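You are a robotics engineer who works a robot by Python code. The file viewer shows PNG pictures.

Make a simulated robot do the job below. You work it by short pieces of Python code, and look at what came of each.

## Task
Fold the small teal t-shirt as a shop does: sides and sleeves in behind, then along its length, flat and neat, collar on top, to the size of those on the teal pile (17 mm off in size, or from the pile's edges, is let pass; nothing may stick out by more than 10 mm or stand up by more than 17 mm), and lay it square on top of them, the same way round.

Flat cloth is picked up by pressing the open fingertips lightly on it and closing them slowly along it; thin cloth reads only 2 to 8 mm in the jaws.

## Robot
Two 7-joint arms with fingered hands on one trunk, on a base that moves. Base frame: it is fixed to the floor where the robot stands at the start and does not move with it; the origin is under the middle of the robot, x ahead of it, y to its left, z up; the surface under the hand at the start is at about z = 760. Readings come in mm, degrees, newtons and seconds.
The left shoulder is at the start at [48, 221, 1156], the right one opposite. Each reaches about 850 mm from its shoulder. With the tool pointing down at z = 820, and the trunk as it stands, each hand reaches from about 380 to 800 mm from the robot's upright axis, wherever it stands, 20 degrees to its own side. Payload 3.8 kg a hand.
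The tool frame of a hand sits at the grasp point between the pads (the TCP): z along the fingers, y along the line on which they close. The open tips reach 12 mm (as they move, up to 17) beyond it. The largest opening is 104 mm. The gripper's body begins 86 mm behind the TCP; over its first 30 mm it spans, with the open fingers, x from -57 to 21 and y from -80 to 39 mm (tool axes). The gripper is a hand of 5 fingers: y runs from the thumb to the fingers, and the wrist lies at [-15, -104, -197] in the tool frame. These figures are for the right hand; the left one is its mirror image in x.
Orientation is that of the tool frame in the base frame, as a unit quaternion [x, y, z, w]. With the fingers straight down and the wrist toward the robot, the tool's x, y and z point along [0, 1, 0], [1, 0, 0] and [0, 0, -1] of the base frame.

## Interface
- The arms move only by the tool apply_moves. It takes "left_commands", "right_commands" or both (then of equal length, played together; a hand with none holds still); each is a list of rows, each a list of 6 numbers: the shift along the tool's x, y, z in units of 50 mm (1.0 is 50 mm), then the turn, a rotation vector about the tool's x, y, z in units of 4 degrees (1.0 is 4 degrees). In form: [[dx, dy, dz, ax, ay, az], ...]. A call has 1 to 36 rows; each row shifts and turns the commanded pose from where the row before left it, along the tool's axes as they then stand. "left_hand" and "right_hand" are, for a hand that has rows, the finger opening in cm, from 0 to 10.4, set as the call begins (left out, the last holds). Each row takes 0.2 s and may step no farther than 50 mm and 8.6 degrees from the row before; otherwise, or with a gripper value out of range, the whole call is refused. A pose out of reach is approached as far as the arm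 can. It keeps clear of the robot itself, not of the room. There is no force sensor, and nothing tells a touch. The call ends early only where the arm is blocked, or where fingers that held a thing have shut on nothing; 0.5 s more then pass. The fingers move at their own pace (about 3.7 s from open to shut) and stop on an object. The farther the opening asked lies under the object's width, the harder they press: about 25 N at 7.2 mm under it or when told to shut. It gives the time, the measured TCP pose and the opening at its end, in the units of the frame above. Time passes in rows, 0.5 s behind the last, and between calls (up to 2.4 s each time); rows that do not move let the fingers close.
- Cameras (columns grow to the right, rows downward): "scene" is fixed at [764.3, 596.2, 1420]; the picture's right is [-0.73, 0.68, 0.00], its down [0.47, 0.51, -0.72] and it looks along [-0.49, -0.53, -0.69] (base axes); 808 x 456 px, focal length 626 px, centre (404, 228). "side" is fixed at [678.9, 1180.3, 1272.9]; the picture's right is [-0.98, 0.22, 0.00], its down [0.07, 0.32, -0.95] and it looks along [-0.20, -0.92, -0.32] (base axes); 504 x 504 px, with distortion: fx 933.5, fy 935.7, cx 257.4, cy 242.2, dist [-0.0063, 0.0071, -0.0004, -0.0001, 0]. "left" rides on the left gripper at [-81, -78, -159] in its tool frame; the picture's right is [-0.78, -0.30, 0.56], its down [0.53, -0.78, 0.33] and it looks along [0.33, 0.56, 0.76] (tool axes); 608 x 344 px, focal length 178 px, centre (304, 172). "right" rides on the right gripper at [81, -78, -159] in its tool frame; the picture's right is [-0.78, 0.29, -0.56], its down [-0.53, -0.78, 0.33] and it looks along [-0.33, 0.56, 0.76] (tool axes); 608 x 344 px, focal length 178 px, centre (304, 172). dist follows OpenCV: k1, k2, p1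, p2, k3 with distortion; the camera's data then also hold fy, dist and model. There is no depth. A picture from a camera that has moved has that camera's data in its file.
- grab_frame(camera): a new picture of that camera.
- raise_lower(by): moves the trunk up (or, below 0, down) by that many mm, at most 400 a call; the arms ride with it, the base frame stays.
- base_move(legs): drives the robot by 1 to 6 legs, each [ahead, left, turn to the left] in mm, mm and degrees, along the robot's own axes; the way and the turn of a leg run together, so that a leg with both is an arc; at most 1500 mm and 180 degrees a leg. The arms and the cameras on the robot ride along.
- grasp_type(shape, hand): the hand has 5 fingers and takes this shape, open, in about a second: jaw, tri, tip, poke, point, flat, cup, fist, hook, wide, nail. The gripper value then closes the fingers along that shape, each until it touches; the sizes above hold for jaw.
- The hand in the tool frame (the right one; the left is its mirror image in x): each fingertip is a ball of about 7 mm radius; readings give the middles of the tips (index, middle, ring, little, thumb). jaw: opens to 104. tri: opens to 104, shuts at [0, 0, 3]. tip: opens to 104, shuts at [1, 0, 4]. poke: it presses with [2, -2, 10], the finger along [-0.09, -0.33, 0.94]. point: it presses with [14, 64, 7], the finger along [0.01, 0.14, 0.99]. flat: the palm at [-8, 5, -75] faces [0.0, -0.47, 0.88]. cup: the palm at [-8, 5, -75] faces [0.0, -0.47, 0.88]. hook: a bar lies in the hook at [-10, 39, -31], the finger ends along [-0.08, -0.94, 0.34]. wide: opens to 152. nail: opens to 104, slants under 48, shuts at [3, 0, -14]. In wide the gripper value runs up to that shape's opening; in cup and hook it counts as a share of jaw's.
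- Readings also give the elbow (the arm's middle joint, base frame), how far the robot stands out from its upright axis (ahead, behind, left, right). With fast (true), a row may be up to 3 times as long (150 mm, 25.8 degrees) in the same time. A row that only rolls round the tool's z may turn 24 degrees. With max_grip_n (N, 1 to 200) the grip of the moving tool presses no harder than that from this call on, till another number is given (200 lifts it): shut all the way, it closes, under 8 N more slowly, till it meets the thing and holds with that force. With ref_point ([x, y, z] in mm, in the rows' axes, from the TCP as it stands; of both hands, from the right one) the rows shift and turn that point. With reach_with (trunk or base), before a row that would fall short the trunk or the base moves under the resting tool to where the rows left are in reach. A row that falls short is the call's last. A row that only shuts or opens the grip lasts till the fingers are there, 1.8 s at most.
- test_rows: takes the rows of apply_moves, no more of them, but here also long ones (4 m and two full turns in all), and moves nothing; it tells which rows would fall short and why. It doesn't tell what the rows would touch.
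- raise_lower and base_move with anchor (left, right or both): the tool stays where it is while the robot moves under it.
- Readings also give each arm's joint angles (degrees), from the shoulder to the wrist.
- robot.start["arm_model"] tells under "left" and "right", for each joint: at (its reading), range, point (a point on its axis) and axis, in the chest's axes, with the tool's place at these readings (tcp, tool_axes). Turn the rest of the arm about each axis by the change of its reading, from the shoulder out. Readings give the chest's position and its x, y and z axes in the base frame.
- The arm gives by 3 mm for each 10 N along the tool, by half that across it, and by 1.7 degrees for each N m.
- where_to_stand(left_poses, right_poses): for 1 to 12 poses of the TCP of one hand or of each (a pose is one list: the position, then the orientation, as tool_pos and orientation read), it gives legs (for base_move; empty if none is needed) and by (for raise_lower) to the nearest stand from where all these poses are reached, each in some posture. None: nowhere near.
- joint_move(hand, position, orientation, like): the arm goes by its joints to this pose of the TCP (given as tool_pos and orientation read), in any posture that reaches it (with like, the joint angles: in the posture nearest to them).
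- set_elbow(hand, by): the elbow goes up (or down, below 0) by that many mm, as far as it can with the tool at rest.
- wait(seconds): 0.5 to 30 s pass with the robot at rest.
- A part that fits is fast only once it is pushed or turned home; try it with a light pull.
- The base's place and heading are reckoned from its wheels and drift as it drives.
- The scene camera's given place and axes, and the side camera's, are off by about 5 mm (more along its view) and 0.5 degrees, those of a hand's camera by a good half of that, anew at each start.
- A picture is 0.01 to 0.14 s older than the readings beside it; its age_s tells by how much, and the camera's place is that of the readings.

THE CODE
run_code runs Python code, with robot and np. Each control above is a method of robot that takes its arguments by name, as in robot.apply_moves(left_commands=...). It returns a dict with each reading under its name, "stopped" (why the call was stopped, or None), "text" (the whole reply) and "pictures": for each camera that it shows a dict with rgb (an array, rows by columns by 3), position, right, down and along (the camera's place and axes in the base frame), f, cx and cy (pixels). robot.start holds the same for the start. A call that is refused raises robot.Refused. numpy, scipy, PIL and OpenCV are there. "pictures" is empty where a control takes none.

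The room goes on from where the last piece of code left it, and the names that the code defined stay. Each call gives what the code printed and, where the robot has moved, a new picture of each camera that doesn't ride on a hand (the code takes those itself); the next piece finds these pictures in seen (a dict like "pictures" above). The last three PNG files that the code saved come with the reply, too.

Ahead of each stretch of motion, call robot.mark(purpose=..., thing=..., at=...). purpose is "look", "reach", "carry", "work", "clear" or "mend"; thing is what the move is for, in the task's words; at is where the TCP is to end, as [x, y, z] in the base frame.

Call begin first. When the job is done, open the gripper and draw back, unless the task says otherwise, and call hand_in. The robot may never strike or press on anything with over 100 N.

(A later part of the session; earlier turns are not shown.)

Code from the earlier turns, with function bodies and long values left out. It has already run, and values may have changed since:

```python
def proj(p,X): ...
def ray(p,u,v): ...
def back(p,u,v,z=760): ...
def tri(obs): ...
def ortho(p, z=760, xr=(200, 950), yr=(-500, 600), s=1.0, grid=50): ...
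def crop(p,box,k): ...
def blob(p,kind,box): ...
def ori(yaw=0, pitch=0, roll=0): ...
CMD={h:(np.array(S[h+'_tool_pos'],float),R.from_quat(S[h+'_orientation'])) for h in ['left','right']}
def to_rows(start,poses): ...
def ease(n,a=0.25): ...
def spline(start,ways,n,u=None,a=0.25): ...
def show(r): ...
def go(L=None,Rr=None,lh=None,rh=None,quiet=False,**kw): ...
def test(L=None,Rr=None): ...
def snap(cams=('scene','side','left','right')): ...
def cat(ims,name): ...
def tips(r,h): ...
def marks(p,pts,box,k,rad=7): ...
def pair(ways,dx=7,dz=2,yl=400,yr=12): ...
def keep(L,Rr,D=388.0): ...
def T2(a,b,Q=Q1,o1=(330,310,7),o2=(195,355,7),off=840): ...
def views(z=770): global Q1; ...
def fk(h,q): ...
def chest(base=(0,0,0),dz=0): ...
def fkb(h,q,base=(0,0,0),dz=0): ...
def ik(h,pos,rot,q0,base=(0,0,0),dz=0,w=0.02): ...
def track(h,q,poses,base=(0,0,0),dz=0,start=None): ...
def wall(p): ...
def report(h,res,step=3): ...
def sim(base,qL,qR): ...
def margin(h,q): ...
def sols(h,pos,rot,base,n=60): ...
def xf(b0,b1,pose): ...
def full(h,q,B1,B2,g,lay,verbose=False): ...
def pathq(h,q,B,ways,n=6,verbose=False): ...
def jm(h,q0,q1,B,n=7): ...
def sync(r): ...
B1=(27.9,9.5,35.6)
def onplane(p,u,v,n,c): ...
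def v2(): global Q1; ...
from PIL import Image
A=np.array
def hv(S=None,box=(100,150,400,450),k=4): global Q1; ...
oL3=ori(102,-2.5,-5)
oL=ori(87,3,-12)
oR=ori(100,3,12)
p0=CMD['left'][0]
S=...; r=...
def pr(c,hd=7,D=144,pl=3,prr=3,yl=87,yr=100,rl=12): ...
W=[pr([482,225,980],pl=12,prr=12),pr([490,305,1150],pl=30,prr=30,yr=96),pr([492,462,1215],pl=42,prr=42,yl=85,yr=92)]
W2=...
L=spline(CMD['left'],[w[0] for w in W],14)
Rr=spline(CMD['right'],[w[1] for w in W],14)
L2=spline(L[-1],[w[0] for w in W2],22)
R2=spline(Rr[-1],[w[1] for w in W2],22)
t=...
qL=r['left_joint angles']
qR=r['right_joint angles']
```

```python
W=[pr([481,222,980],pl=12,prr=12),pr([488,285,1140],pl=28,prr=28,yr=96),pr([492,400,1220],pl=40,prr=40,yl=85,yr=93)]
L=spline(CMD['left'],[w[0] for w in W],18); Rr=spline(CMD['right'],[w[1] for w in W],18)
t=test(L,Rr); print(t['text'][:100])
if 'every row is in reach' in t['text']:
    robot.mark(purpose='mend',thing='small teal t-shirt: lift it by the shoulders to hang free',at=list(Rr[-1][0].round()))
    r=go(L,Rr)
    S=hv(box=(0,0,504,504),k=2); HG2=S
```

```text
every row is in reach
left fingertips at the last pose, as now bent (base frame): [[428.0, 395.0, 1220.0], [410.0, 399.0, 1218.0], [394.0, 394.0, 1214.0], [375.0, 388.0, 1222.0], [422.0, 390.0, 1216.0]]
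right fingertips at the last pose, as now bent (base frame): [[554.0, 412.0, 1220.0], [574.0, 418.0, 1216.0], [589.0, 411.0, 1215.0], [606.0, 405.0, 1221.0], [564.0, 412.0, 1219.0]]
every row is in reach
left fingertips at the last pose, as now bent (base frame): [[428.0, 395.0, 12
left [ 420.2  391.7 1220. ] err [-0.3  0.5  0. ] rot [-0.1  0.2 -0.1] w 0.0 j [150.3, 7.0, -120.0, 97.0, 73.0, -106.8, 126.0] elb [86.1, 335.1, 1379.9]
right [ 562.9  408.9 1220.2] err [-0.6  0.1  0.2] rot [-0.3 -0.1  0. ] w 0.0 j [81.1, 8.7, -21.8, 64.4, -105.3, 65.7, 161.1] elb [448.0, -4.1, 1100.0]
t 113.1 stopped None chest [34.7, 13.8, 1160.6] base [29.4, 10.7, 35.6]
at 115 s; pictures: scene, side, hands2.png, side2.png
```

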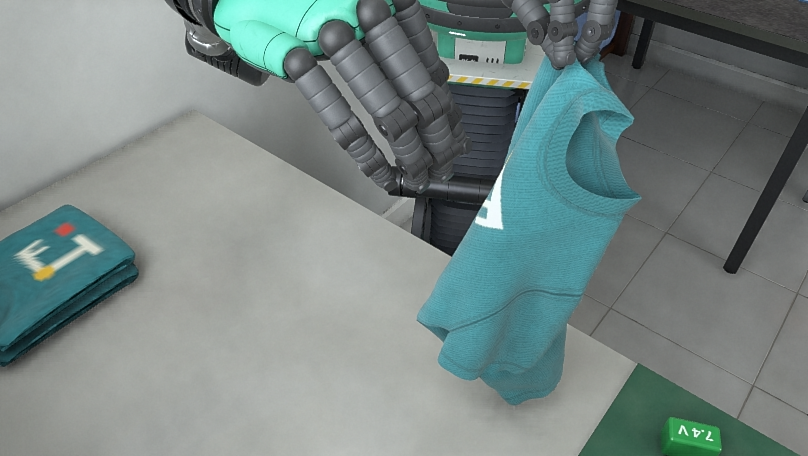

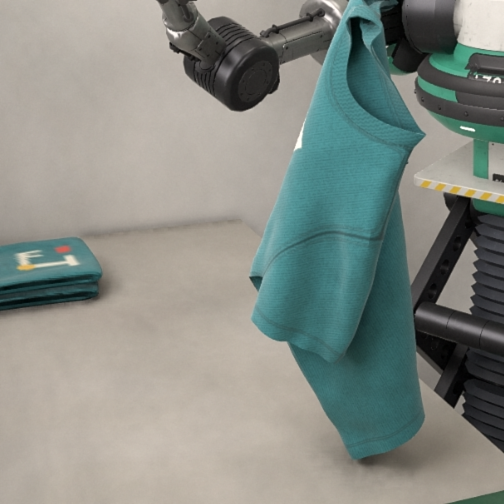

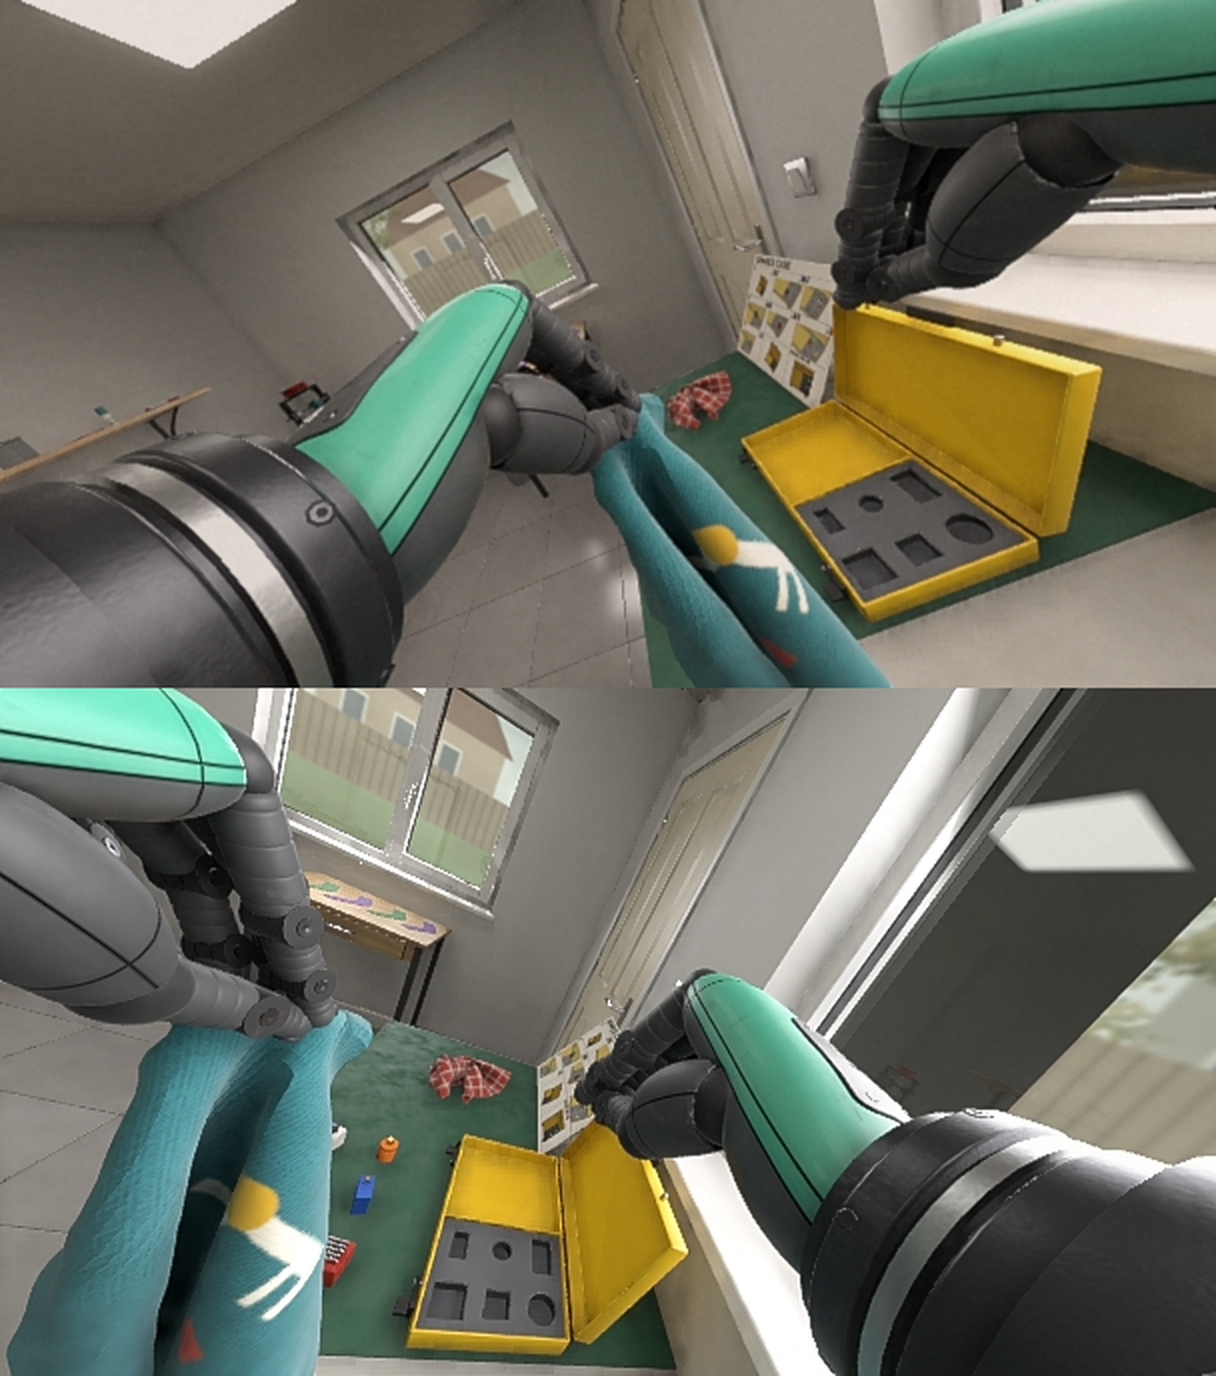

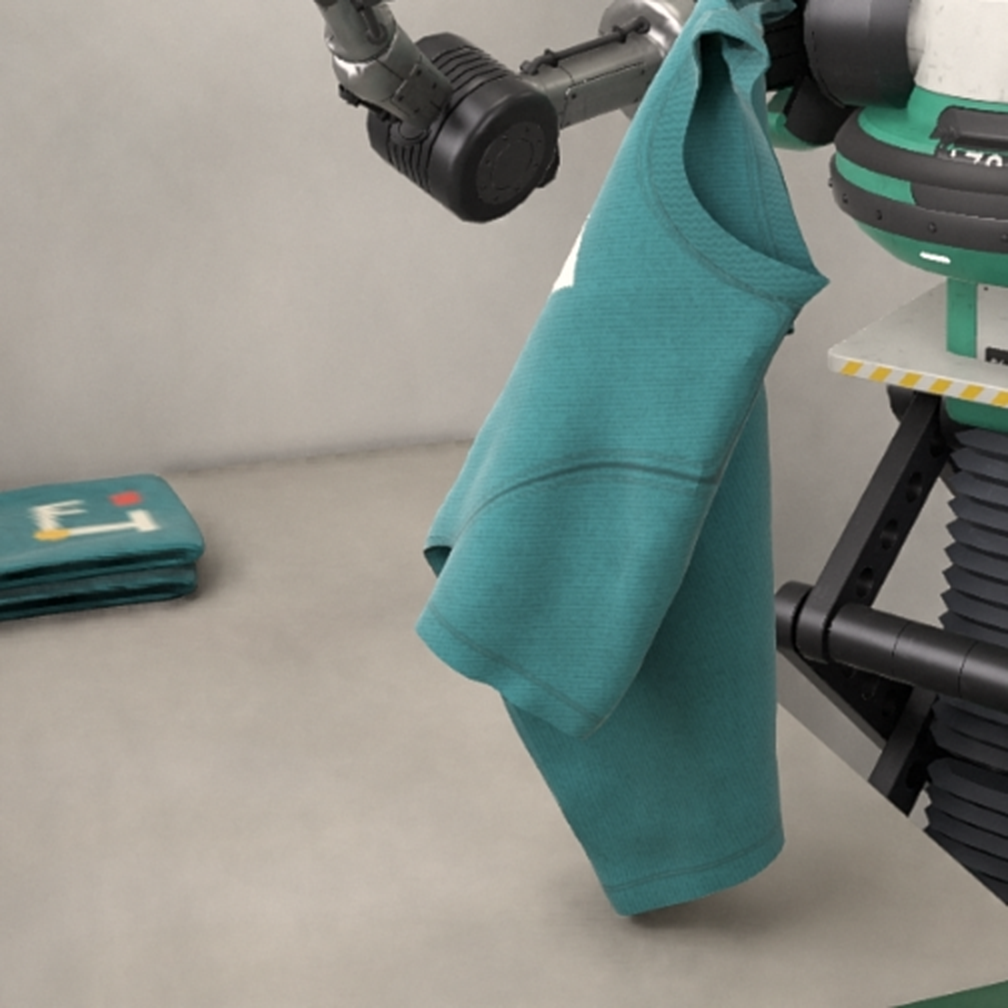

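```python
S=snap(); HG2=S
a=crop(S['scene'],(380,0,680,430),3); b=crop(S['side'],(220,0,460,480),3)
print(type(a),a.size,b.size)
a.save('/tmp/a.png'); b.save('/tmp/b.png')
Image.fromarray(np.vstack([S['left']['rgb'],S['right']['rgb']])).resize((1216,1376),Image.LANCZOS).save('/tmp/hands2.png')
```

```text
<class 'PIL.Image.Image'> (900, 1290) (720, 1440)
at 118 s; pictures: a.png, b.png, hands2.png
```

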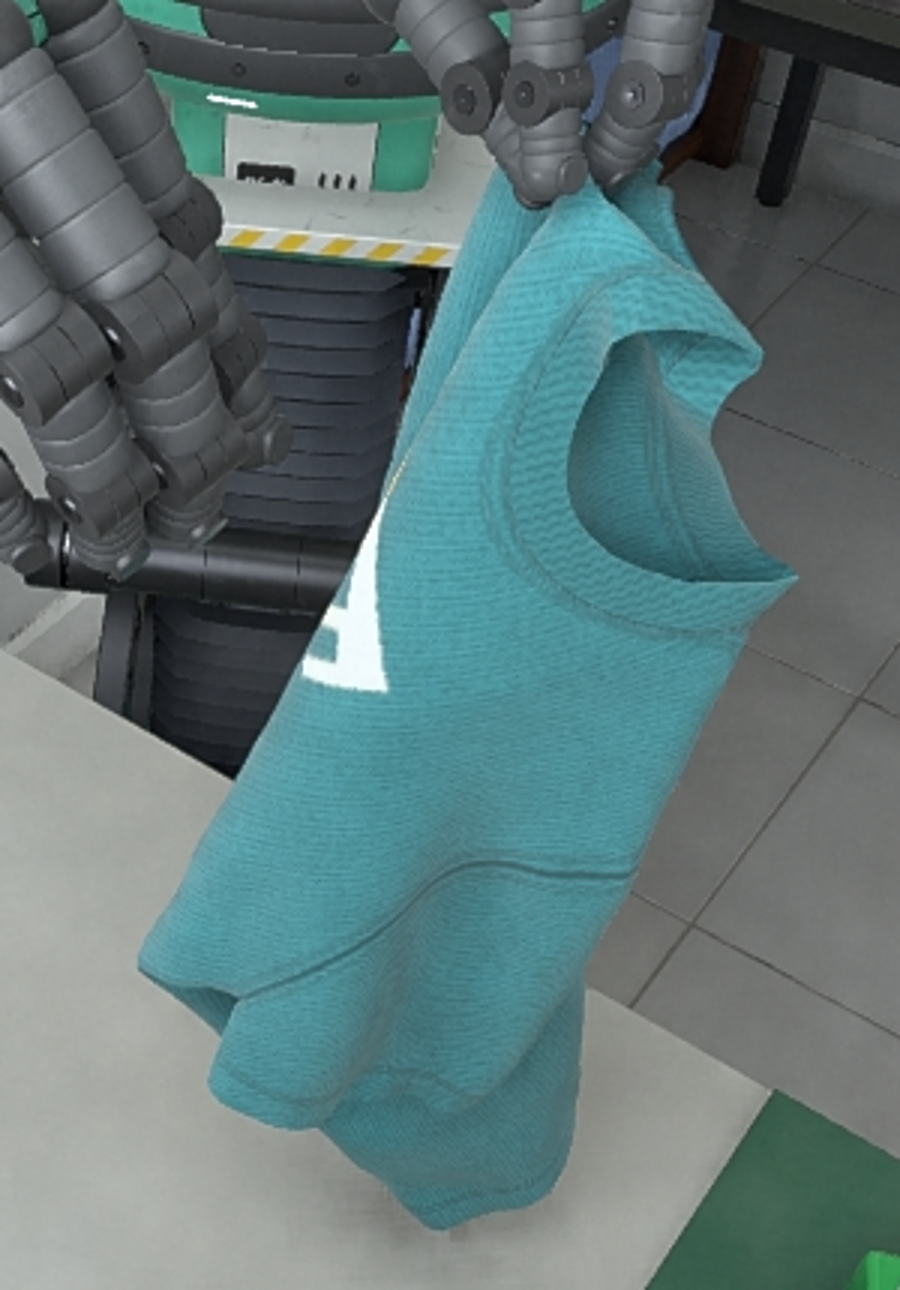

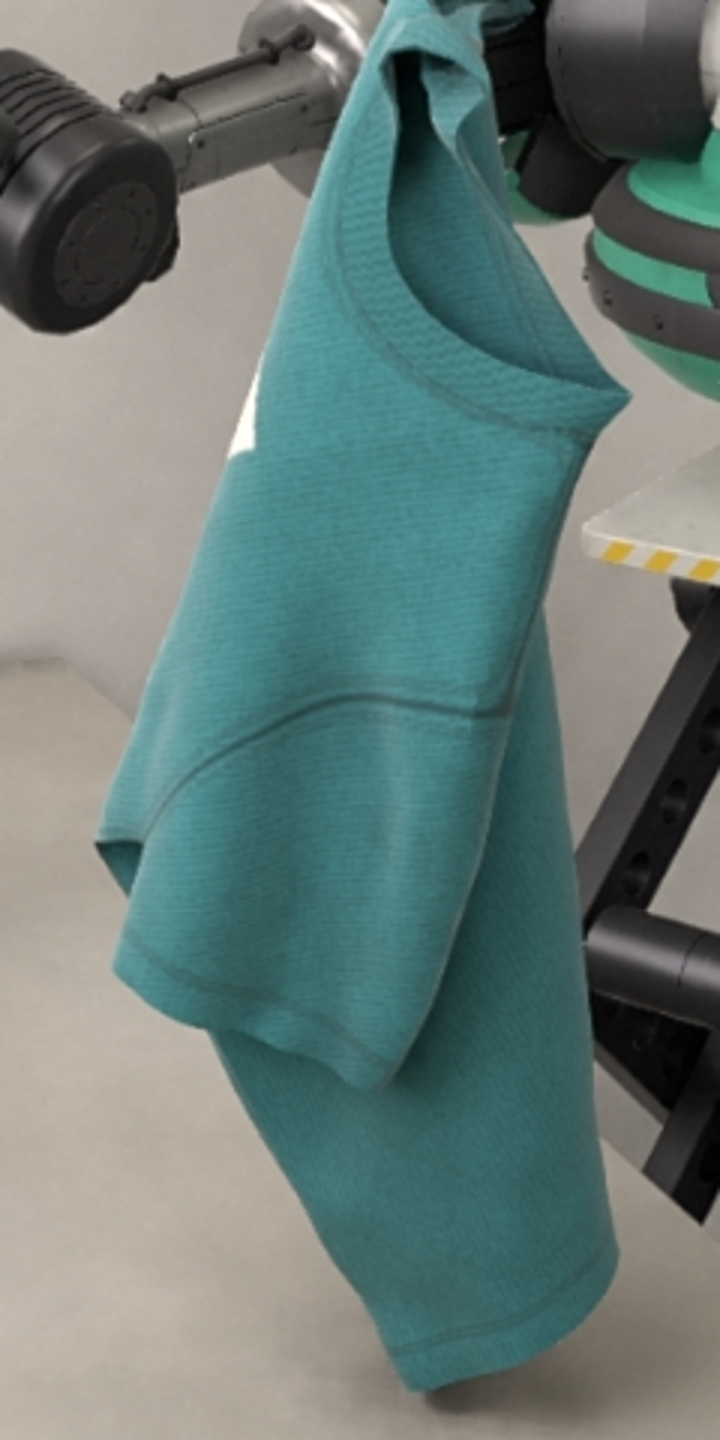

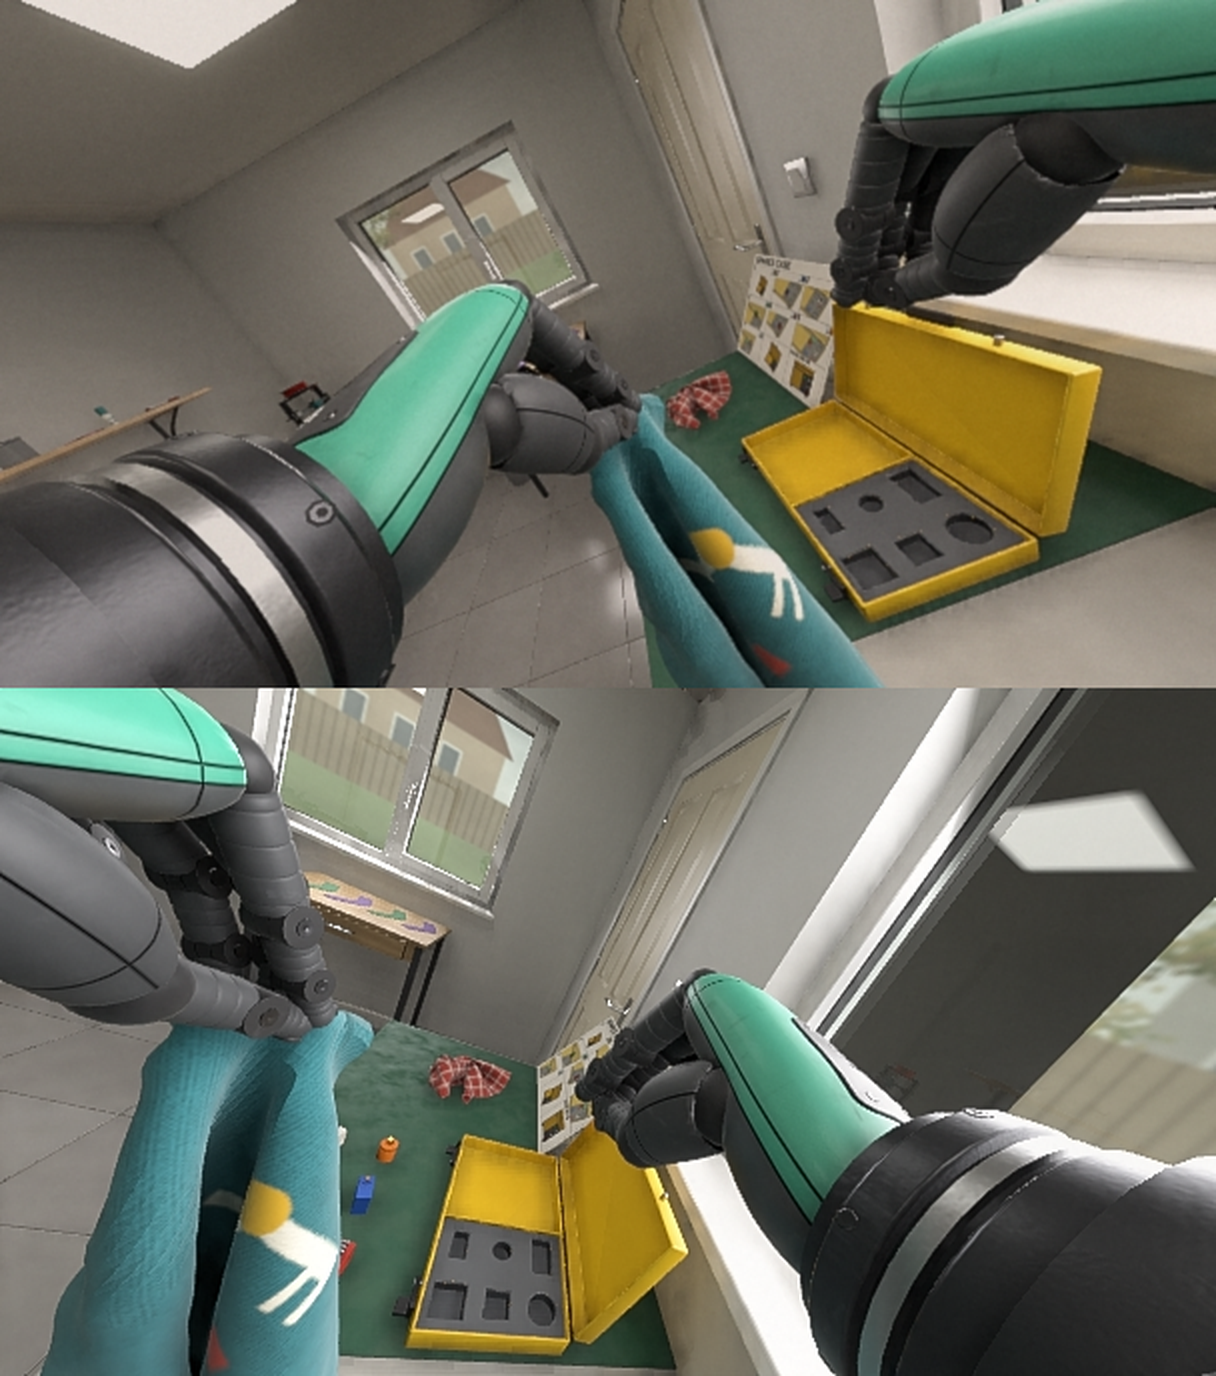

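```python
F={'collarR':((797,577),(631,397)),'shoulder':((636,876),(513,715)),'slvtip':((465,1112),(375,1092)),'slvlow':((210,1090),(113,968)),'armpit':((240,1000),(145,843)),'bulge':((140,968),(97,840)),'hemlow':((440,1230),(412,1390)),'hemR':((555,1200),(618,1260)),'collarL':((762,355),(455,135)),'seam_mid':((490,866),(350,697))}
for k,(a,b) in F.items():
    o=tri([(S['scene'],380+a[0]/3,a[1]/3),(S['side'],220+b[0]/3,b[1]/3)])
    print(k,o)
print(tri([(S['left'],715/2,548/2),(S['right'],267/2,(1208-688)/2)]))
```

```text
collarR (array([ 370.75513183,  454.15517824, 1103.52606311]), [array([ 2. , -2.5]), array([-2. ,  2.1])])
shoulder (array([ 402.10387098,  451.02321774, 1009.28131966]), [array([ 3.4, -4.2]), array([-4.1,  3.4])])
slvtip (array([428.46602075, 428.47849932, 883.86780356]), [array([-0.5,  0.7]), array([ 0.8, -0.6])])
slvlow (array([499.43433616, 376.2819508 , 910.64740492]), [array([-1.3,  1.7]), array([ 1.8, -1.1])])
armpit (array([490.40096653, 378.16277943, 952.89733857]), [array([-0.7,  0.9]), array([ 0.9, -0.6])])
bulge (array([497.92997575, 342.49972783, 941.20525459]), [array([-0.9,  1.1]), array([ 1.2, -0.8])])
hemlow (array([407.87531822, 419.64560259, 770.2509721 ]), [array([-1.3,  1.8]), array([ 2.1, -1.6])])
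hemR (array([371.38928996, 452.46597615, 819.97850787]), [array([ 11.2, -12.6]), array([-16.8,   9.9])])
collarL (array([ 418.11634483,  445.41788349, 1182.05482518]), [array([-4.5,  6.4]), array([ 3.7, -5. ])])
seam_mid (array([ 438.45069809,  422.12788914, 1011.65766302]), [array([-0.5,  0.7]), array([ 0.7, -0.5])])
(array([ 437.98899497,  374.86704179, 1127.45095512]), [array([-0.8, -1. ]), array([-0.4,  1.5])])
at 118 s; pictures: none, as the robot has not moved
```

```python
from scipy.spatial.transform import Rotation as Rot
qL=A(r['left_joint angles']); qR=A(r['right_joint angles'])
print([ (j['range']) for j in robot.start['arm_model']['right']['joints']] if 'joints' in robot.start['arm_model']['right'] else robot.start['arm_model']['right'])
def hs(head,e,tau):
    a=A([np.cos(np.radians(head)),np.sin(np.radians(head)),0]); n=A([a[1],-a[0],0]); up=A([0,0,1.])
    z0=a*np.cos(np.radians(e))+up*np.sin(np.radians(e))
    z=z0*np.cos(np.radians(tau))-n*np.sin(np.radians(tau)); y=n*np.cos(np.radians(tau))+z0*np.sin(np.radians(tau))
    return Rot.from_matrix(np.c_[np.cross(y,z),y,z])
Rz=lambda d: Rot.from_euler('z',d,degrees=True)
for sig in (-40,-60,-80):
  for P0 in ([430,330,1320],[450,250,1320]):
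    G=A(P0)+Rz(sig).apply([38,16,-296])
    o=hs(142+sig,38,15)
    pre=G-o.as_matrix()[:,2]*110
    print(sig,P0,G.round())
    print('  R',pathq('right',qR,B1,[CMD['right'],(pre,o),(G,o)],n=14,verbose=True))
    print('  L',pathq('left',qL,B1,[CMD['left'],(A(P0,float),Rz(sig)*CMD['left'][1])],n=14,verbose=True))
```

```text
{'at': [105.19, 23.41, -81.93, 117.12, -116.07, 98.55, -89.97], 'range': [[-66.0, 170.0], [-23.0, 147.0], [-147.0, 147.0], [2.0, 144.0], [-164.0, 164.0], [-115.0, 115.0], [-172.0, 172.0]], 'point': [[39.7, -152.2, 0.2], [39.7, -221.2, 0.2], [117.3, -256.0, 21.3], [308.5, -310.4, 77.5], [326.1, -204.7, 97.9], [304.1, 16.0, 120.8], [342.8, 15.7, 81.7]], 'axis': [[0.0, -1.0, -0.0001], [0.2622, 0.0001, -0.965], [0.8856, -0.3974, 0.2406], [-0.3134, -0.129, 0.9408], [-0.0986, 0.9898, 0.1029], [-0.7106, 0.0023, -0.7036], [0.7036, -0.0063, -0.7106]], 'slides': [False, False, False, False, False, False, False], 'tcp': [434.2, 29.7, -60.7], 'tool_axes': [[0.0065, 1.0, -0.0025], [0.9909, -0.0061, 0.1342], [0.1342, -0.0033, -0.9909]]}
-40 [430, 330, 1320] [ 469.  318. 1024.]
   [ 12 -12  13  82 -58  62 166] e0.0 elb [208 -68 872] wr [500  73 813]
   [ 12 -19   3  91 -66  50 168] e0.0 elb [181 -35 883] wr [454 149 878]
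  R (3, 0.0, 347, 872)
   [ 159   28 -109  110   67  -78  102] e0.0 elb [ -15  387 1391] wr [ 261  207 1399]
  L (8, 0.0, 776, 1381)
-40 [450, 250, 1320] [ 489.  238. 1024.]
   [  7  -1  14  87 -49  63 170] e0.0 elb [ 217 -128  864] wr [520  -7 813]
   [  6  -3   1  99 -51  46 170] e0.0 elb [ 203 -117  864] wr [474  69 878]
  R (2, 0.0, 298, 863)
   [ 158   15 -103  104   70  -84  107] e0.0 elb [  31  341 1405] wr [ 281  127 1399]
  L (8, 0.0, 775, 1381)
-60 [430, 330, 1320] [ 463.  305. 1024.]
   [ -4 -21   9  98 -51  51 147] e0.0 elb [117 -75 881] wr [407  64 813]
   [  2 -21  -5  99 -48  35 139] e0.0 elb [134 -55 883] wr [391 151 878]
  R (2, 0.0, 336, 870)
   [ 157   41 -109  115   66  -57   89] e0.0 elb [ -56  431 1357] wr [ 229  272 1399]
  L (8, 0.0, 777, 1357)
-60 [450, 250, 1320] [ 483.  225. 1024.]
   [ -6 -20  20 103 -54  57 159] e0.0 elb [114 -92 879] wr [427 -16 813]
   [ -4 -21   5 108 -58  42 156] e0.0 elb [115 -74 882] wr [411  71 878]
  R (2, 0.0, 316, 865)
   [ 156   29 -102  112   66  -64   97] e0.0 elb [  -8  396 1382] wr [ 249  192 1399]
  L (8, 0.0, 776, 1381)
-80 [430, 330, 1320] [ 452.  295. 1024.]
   [-17 -21  -5 103 -21  45 106] e0.0 elb [  64 -105  896] wr [318  88 813]
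   [ -4 -21 -15 100  -7  33  87] e0.0 elb [109 -67 886] wr [332 175 878]
  R (2, 0.0, 339, 872)
   [ 153   50 -109  113   81  -35   63] e0.0 elb [ -78  458 1323] wr [ 221  344 1399]
  L (9, 0.0, 778, 1323)
-80 [450, 250, 1320] [ 472.  215. 1024.]
   [-21 -21   6 111 -29  47 123] e0.0 elb [  49 -122  902] wr [338   8 813]
   [-12 -21  -6 112 -25  32 110] e0.0 elb [ 82 -92 890] wr [352  95 878]
  R (2, 0.0, 323, 868)
   [ 152   39 -104  113   72  -41   80] e0.0 elb [ -36  435 1350] wr [ 241  264 1399]
  L (9, 0.0, 777, 1350)
at 118 s; pictures: none, as the robot has not moved
```

```python
def S2(h,pos,rot,B):
    out=sols(h,A(pos,float),rot,B,n=40)
    return out
for sig,P0,e in ((-40,[450,300,1340],30),(-60,[480,300,1340],30)):
    G=A(P0)+Rz(sig).apply([38,16,-296]); o=hs(142+sig,e,15)
    print(sig,G.round()); x=S2('right',G,o,B1); 
    if x is not None:
        for s in x[:12]: print(s)
print('pile'); x=S2('right',[830,-225,815],ori(10,35,9),(90,20,4))
if x is not None:
    for s in x[:12]: print(s)
```

```text
947.76610408]]))
(array([  6.33911894,   2.39083132, -11.05760985, 107.04061167,
       147.42167815, -15.16092264, -39.43294026]), array([[ 155.05080287,  -86.53062832, 1156.2128    ],
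       [ 195.22193568, -142.63125329, 1156.21091368],
       [ 195.89186049, -146.62582457, 1068.67879237],
       [ 217.69120955, -134.50513593,  863.60659408],
       [ 292.53570183,  -55.1527616 ,  862.99661412],
       [ 438.32414457,  102.82030026,  922.23384357],
       [ 464.8454045 ,  143.70372777,  947.76565201]]))
(array([  8.09259617,   9.65700364, -16.03168723, 107.04768189,
        -0.9318001 ,  13.14988798, 113.89325208]), array([[ 155.05080287,  -86.53062832, 1156.2128    ],
       [ 195.22198157, -142.63122044, 1156.21111716],
       [ 204.48962257, -154.05282411, 1069.82867542],
       [ 244.49182963, -157.6639737 ,  867.1874622 ],
       [ 312.2448839 ,  -72.18884126,  865.63749106],
       [ 438.25768574,  102.82280976,  922.29903153],
       [ 464.84536396,  143.70364848,  947.76582438]]))
(array([  10.44854575,   16.47106554,  -21.14224486,  107.03095681,
       -149.99313974,  -14.83487596,  -92.2513051 ]), array([[ 155.05080287,  -86.53062832, 1156.2128    ],
       [ 195.22203521, -142.63118203, 1156.21139309],
       [ 213.18445178, -160.30576537, 1072.2875511 ],
       [ 271.60935948, -177.16862696,  874.85714956],
       [ 332.24972084,  -86.56622742,  871.27537502],
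       [ 438.29619704,  102.84802017,  922.21843313],
       [ 464.84529862,  143.70353981,  947.76597395]]))
(array([  27.78207228,   39.29978613,  -47.34124602,  107.02755124,
        -98.5037945 ,  -36.03675115, -124.776456  ]), array([[ 155.05080287,  -86.53062832, 1156.2128    ],
       [ 195.22214144, -142.63110598, 1156.2134685 ],
       [ 246.63538374, -174.06264466, 1092.59847411],
       [ 375.90941156, -220.08138285,  938.17526081],
       [ 409.06524386, -118.15404038,  917.91845208],
       [ 438.27317922,  102.85887607,  922.22526451],
       [ 464.84563677,  143.70369666,  947.76562984]]))
(array([ 39.47650754,  45.46168766, -62.02439192, 107.05718403,
        90.46118081,  45.56254146,  54.18242643]), array([[ 155.05080287,  -86.53062832, 1156.2128    ],
       [ 195.22192504, -142.63126091, 1156.214849  ],
       [ 258.04158778, -174.45512696, 1104.07067549],
       [ 411.48214895, -221.31968234,  973.93413854],
       [ 435.24462617, -119.06877498,  944.28786703],
       [ 438.2985162 ,  102.79861128,  922.29508505],
       [ 464.8453675 ,  143.70355011,  947.76577012]]))
(array([  48.64603721,   48.04819997,  -73.05086376,  107.02599033,
        -84.59834157,  -51.6910784 , -125.3872768 ]), array([[ 155.05080287,  -86.53062832, 1156.2128    ],
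       [ 195.22159858, -142.63149463, 1156.21587644],
       [ 264.49657239, -173.16725617, 1112.09553433],
       [ 431.60661405, -217.30083341,  998.94888927],
       [ 450.08468615, -116.09656313,  962.68531657],
       [ 438.27192175,  102.85898138,  922.22601515],
       [ 464.84495727,  143.70364653,  947.76602774]]))
(array([  87.1418448 ,   45.22214155, -118.69042048,  107.02022245,
        -66.97514054,  -74.6970941 , -118.90680419]), array([[ 155.05080287,  -86.53062832, 1156.2128    ],
       [ 195.2189749 , -142.633373  , 1156.21908337],
       [ 280.79563843, -157.84808078, 1145.11996354],
       [ 482.46388529, -169.53921163, 1101.88950247],
       [ 487.53619139,  -80.90676926, 1038.50709672],
       [ 438.27695848,  102.85777829,  922.22297648],
       [ 464.84533677,  143.7038454 ,  947.76559195]]))
pile
(array([ 35.6930557 ,   5.93943467,  14.56184505,  66.25109266,
        44.64846907, -33.30303258, -39.79900069]), array([[ 147.97906772, -128.41710128, 1156.2128    ],
       [ 152.79807026, -197.24861477, 1156.21440869],
       [ 194.49990712, -203.40447576, 1079.3943147 ],
       [ 317.0763881 , -223.41457455,  914.3149167 ],
       [ 422.15119613, -244.40807081,  893.88752541],
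       [ 639.62312018, -289.73699366,  913.10796774],
       [ 690.67244086, -278.00581193,  896.28384809]]))
(array([  41.39242057,   -6.63762708,   34.40010942,   66.24900075,
       -143.6484052 ,   41.39526509,  124.65485421]), array([[ 147.97906772, -128.41710128, 1156.2128    ],
       [ 152.79788361, -197.24862782, 1156.21506878],
       [ 200.50116226, -183.74242807, 1083.96364102],
       [ 334.21623851, -167.29464249,  927.35423513],
       [ 435.83419003, -199.53801168,  904.27121772],
       [ 639.588085  , -289.67755244,  913.04257821],
       [ 690.67237017, -278.00595473,  896.28327218]]))
(array([ 35.8050344 ,  26.41792137, -15.19533754,  66.25818536,
        50.21220795, -19.39696388, -11.65513288]), array([[ 147.97906772, -128.41710128, 1156.2128    ],
       [ 152.79806723, -197.24861498, 1156.21442183],
       [ 192.63541447, -233.52790116, 1087.11317778],
       [ 311.73218384, -309.40683641,  936.33333618],
       [ 417.8849122 , -313.15219362,  911.50671969],
       [ 639.62082197, -289.71550821,  913.11612057],
       [ 690.67233633, -278.00585863,  896.2836597 ]]))
(array([  41.35310094,   36.70831224,  -34.28292623,   66.24483273,
       -138.27874509,   11.89492835, -165.3441507 ]), array([[ 147.97906772, -128.41710128, 1156.2128    ],
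       [ 152.79788512, -197.24862771, 1156.21506429],
       [ 195.49167808, -246.75378141, 1097.86608416],
       [ 319.87466991, -347.17248269,  967.01916832],
       [ 424.39274596, -343.3722061 ,  936.0297273 ],
       [ 639.59587462, -289.73152956,  913.02756729],
       [ 690.67307887, -278.00736055,  896.28337925]]))
(array([ 43.39402224,  38.85993256, -39.36214731,  66.26054303,
        36.11899209, -10.38914133,  24.44412173]), array([[ 147.97906772, -128.41710128, 1156.2128    ],
       [ 152.79780265, -197.24863348, 1156.21529574],
       [ 196.54284615, -249.28747054, 1100.93021063],
       [ 322.87265457, -354.40298801,  975.76068552],
       [ 426.79359658, -349.11521364,  943.03000263],
       [ 639.61294542, -289.68789203,  913.1110859 ],
       [ 690.67246652, -278.00622604,  896.28346829]]))
(array([ 51.48181988,  44.34367333, -56.3682978 ,  66.25657336,
         3.85453555,  -7.68094725,  69.36765252]), array([[ 147.97906772, -128.41710128, 1156.2128    ],
       [ 152.79739666, -197.24866187, 1156.21617976],
       [ 200.48798421, -255.29682207, 1111.11527318],
       [ 334.12823214, -371.56417475, 1004.82352309],
       [ 435.79088711, -362.8341131 ,  966.25772312],
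       [ 639.59992672, -289.66707303,  913.08533067],
       [ 690.67293464, -278.00618759,  896.28424958]]))
(array([ 66.20541648,  48.17905169, -82.55156872,  66.24559731,
       -38.94540075, -11.05349626, 129.04139984]), array([[ 147.97906772, -128.41710128, 1156.2128    ],
       [ 152.79635667, -197.24873459, 1156.21760804],
       [ 207.16821279, -258.89495501, 1125.86163022],
       [ 353.1955193 , -381.84703536, 1046.90321233],
       [ 451.03694936, -371.06439212,  999.89656316],
       [ 639.58775555, -289.68018303,  913.04015321],
       [ 690.67232419, -278.00605369,  896.28347463]]))
(array([  77.95900494,   47.8371389 , -102.48185258,   66.2586481 ,
        131.50060206,   16.00349697,  -29.11310563]), array([[ 147.97906772, -128.41710128, 1156.2128    ],
       [ 152.79528699, -197.24880939, 1156.21852824],
       [ 212.63200281, -258.16212648, 1136.54189859],
       [ 368.80049434, -379.76916034, 1077.39184377],
       [ 463.52321158, -369.38248931, 1024.30174004],
       [ 639.62261867, -289.72893474,  913.11216148],
       [ 690.67230427, -278.00555186,  896.28371367]]))
(array([  94.67134541,   41.45763838, -133.56714723,   66.25764059,
        130.48046452,   25.28149711,   -6.5728717 ]), array([[ 147.97906772, -128.41710128, 1156.2128    ],
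       [ 152.79349502, -197.2489347 , 1156.21942003],
       [ 222.28098474, -250.53156419, 1152.97735202],
       [ 396.35937156, -358.00359386, 1124.30355446],
       [ 485.55468562, -351.96482124, 1061.80111695],
       [ 639.61990429, -289.71143228,  913.11622912],
       [ 690.67225262, -278.00590625,  896.28342965]]))
at 118 s; pictures: none, as the robot has not moved
```

```python
sig=-55; P0=A([470,325,1340.])
G=P0+Rz(sig).apply([38,16,-296]); oG=hs(142+sig,30,15)
pre=G-oG.as_matrix()[:,2]*125+Rz(sig).apply([np.cos(np.radians(52)),np.sin(np.radians(52)),0])*5
print(G.round(),pre.round())
from scipy.spatial.transform import Slerp
def mix(a,b,f): return Slerp([0,1],Rot.concatenate([a,b]))(f)
o0=CMD['right'][1]
WR=[(A([635,345,1185.]),mix(o0,oG,.25)),(A([625,235,1085.]),mix(o0,oG,.62)),(pre,oG)]
WL=[(P0,Rz(sig)*CMD['left'][1])]
Rr=spline(CMD['right'],WR,24); L=spline(CMD['left'],WL,24,a=0.4)
R2=spline(Rr[-1],[(G,oG)],6)
t=test(L+[L[-1]]*6,Rr+R2); print(t['text'][:700])
print(track('right',qR,Rr+R2,B1) if False else pathq('right',qR,B1,[CMD['right']]+WR+[(G,oG)],n=8,verbose=True))
print([round(np.linalg.norm((a[0]-b[0])[:2])) for a,b in zip(L,Rr)])
```

```text
[ 505.  303. 1044.] [537. 197. 984.]
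every row is in reach
left fingertips at the last pose, as now bent (base frame): [[477.0, 321.0, 1340.0], [470.0, 338.0, 1338.0], [457.0, 348.0, 1334.0], [441.0, 359.0, 1342.0], [470.0, 323.0, 1336.0]]
right fingertips at the last pose, as now bent (base frame): [[505.0, 304.0, 1052.0], [508.0, 314.0, 1037.0], [509.0, 317.0, 1021.0], [513.0, 315.0, 1003.0], [502.0, 305.0, 1040.0]]
every row is in reach
left fingertips at the last pose, as now bent (base frame): [[477.0, 321.0, 1340.0], [470.0, 338.0, 1338.0], [457.0, 348.0, 1334.0], [441.0, 359.0, 1342.0], [470.0, 323.0, 1336.0]]
right fingertips at the last pose, as now bent (base frame): [[505.0, 304.0, 1052.0], [508.0, 314.0, 1037.0], [509.0, 317.0, 1021.0], [513.0, 315.0, 1003.0], [502.0, 305.0, 1040.0]]
   [ 69  13  -7  63 -93  63 160] e0.0 elb [ 446  -39 1044] wr [ 683  127 1202]
   [ 34   9  11  86 -79  56 170] e0.0 elb [350 -96 911] wr [ 638   23 1015]
   [  2  -9  12 102 -62  45 168] e0.0 elb [ 174 -108  865] wr [477  19 862]
   [  8 -15  -1 103 -73  31 170] e0.0 elb [177 -60 875] wr [446 125 922]
(2, 0.0, 299, 864)
[146, 153, 164, 177, 191, 201, 206, 205, 204, 205, 205, 206, 207, 207, 205, 200, 193, 184, 174, 165, 157, 150, 146, 145]
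at 119 s; pictures: scene, side
```

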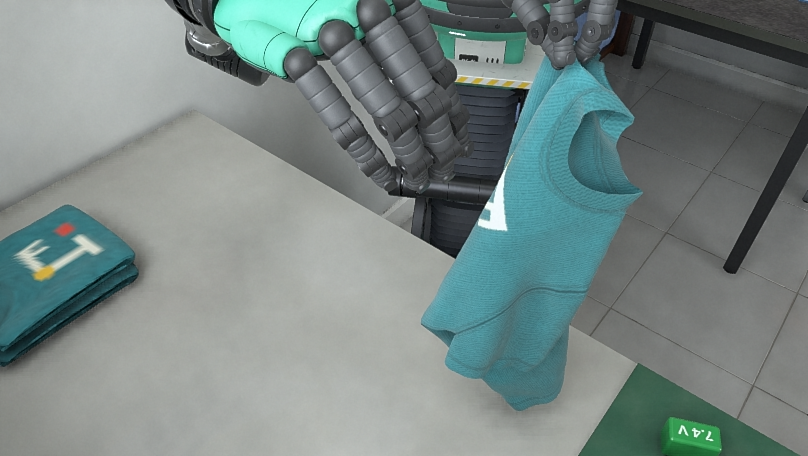

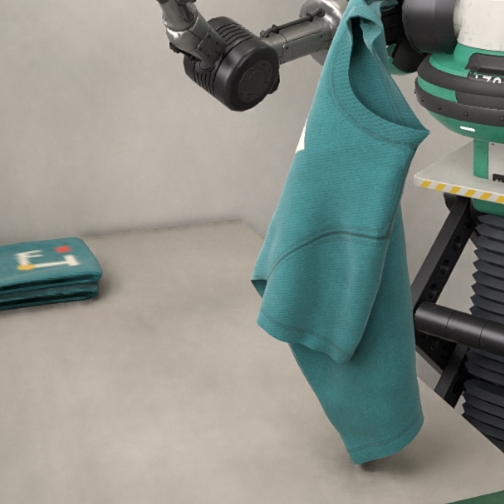

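```python
robot.mark(purpose='mend',thing='small teal t-shirt: bring the free hand to its hanging sleeve',at=list(pre.round()))
r=go(L,Rr,rh=6.0)
S=hv(box=(0,0,504,504),k=2)
```

```text
left [ 469.6  325.4 1340.4] err [-0.4  0.4  0.4] rot [0.1 0.2 0.1] w 0.0 j [149.1, 31.9, -100.5, 104.1, 63.8, -65.5, 88.1] elb [-0.0, 420.1, 1357.8]
right [535.6 197.5 984. ] err [-1.1  0.8  0.4] rot [-0.1  0.1 -0.3] w 59.4 j [0.4, 9.4, -1.7, 102.3, -31.8, 31.4, 149.6] elb [216.9, -185.0, 866.0]
t 124.1 stopped None chest [34.8, 14.0, 1160.5] base [29.4, 10.7, 35.6]
at 124 s; pictures: scene, side, hands2.png, side2.png
```

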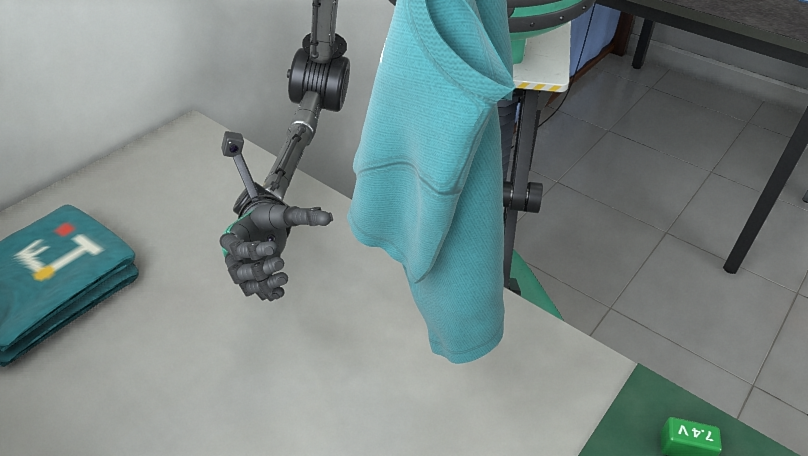

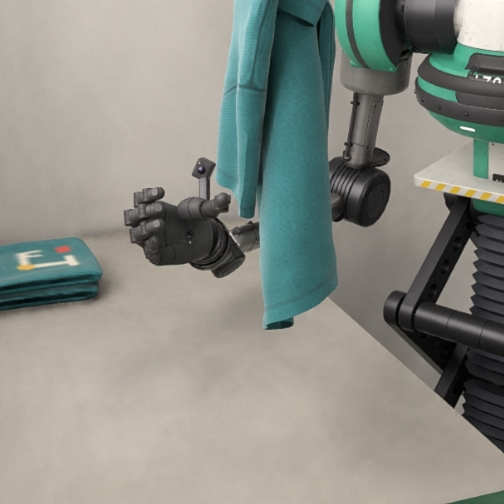

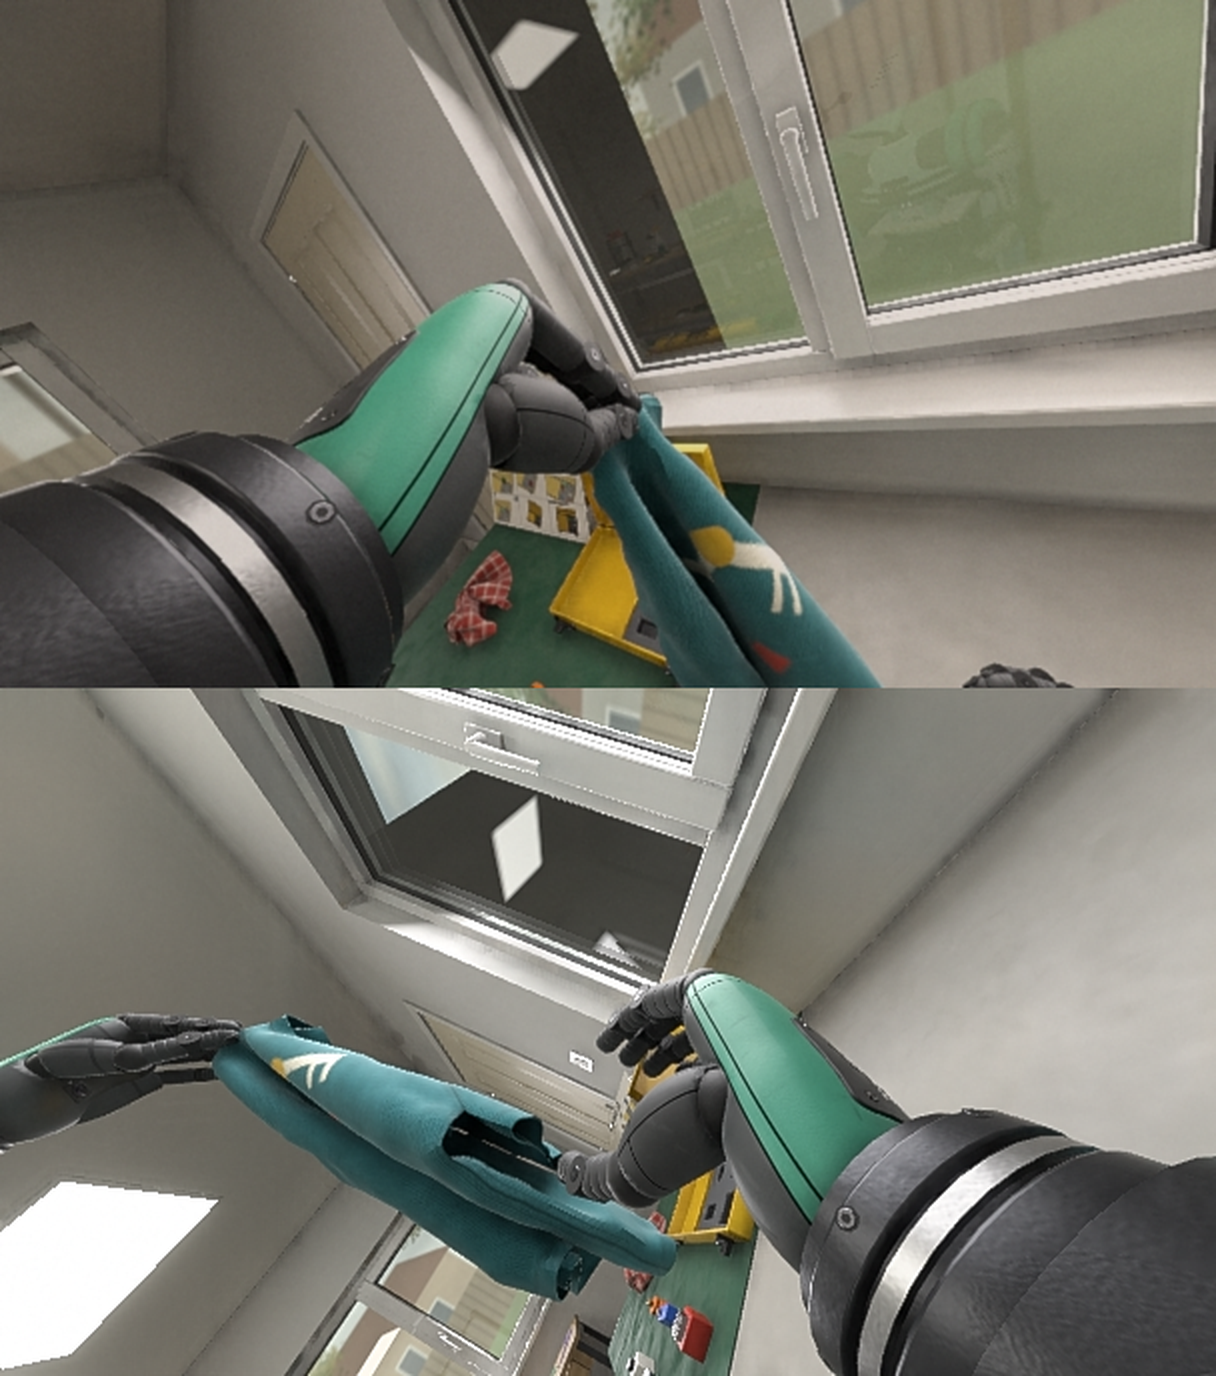

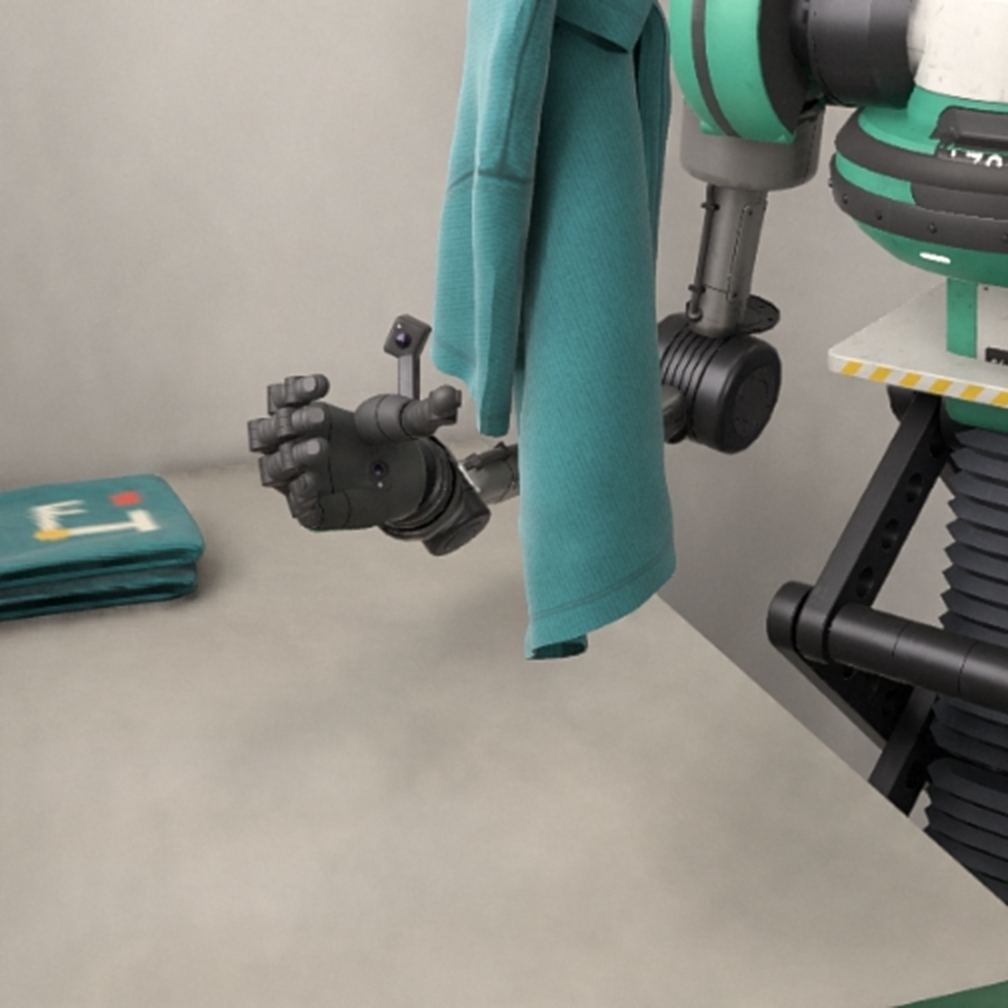

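```python
S=snap(); HG3=S
a=crop(S['scene'],(290,110,520,380),4); b=crop(S['side'],(180,80,350,340),4); c=crop(S['right'],(200,150,380,320),6)
cat([a,b],'/tmp/a.png'); c.save('/tmp/c.png'); print(a.size,b.size)
```

```text
(920, 1080) (680, 1040)
at 124 s; pictures: a.png, c.png
```

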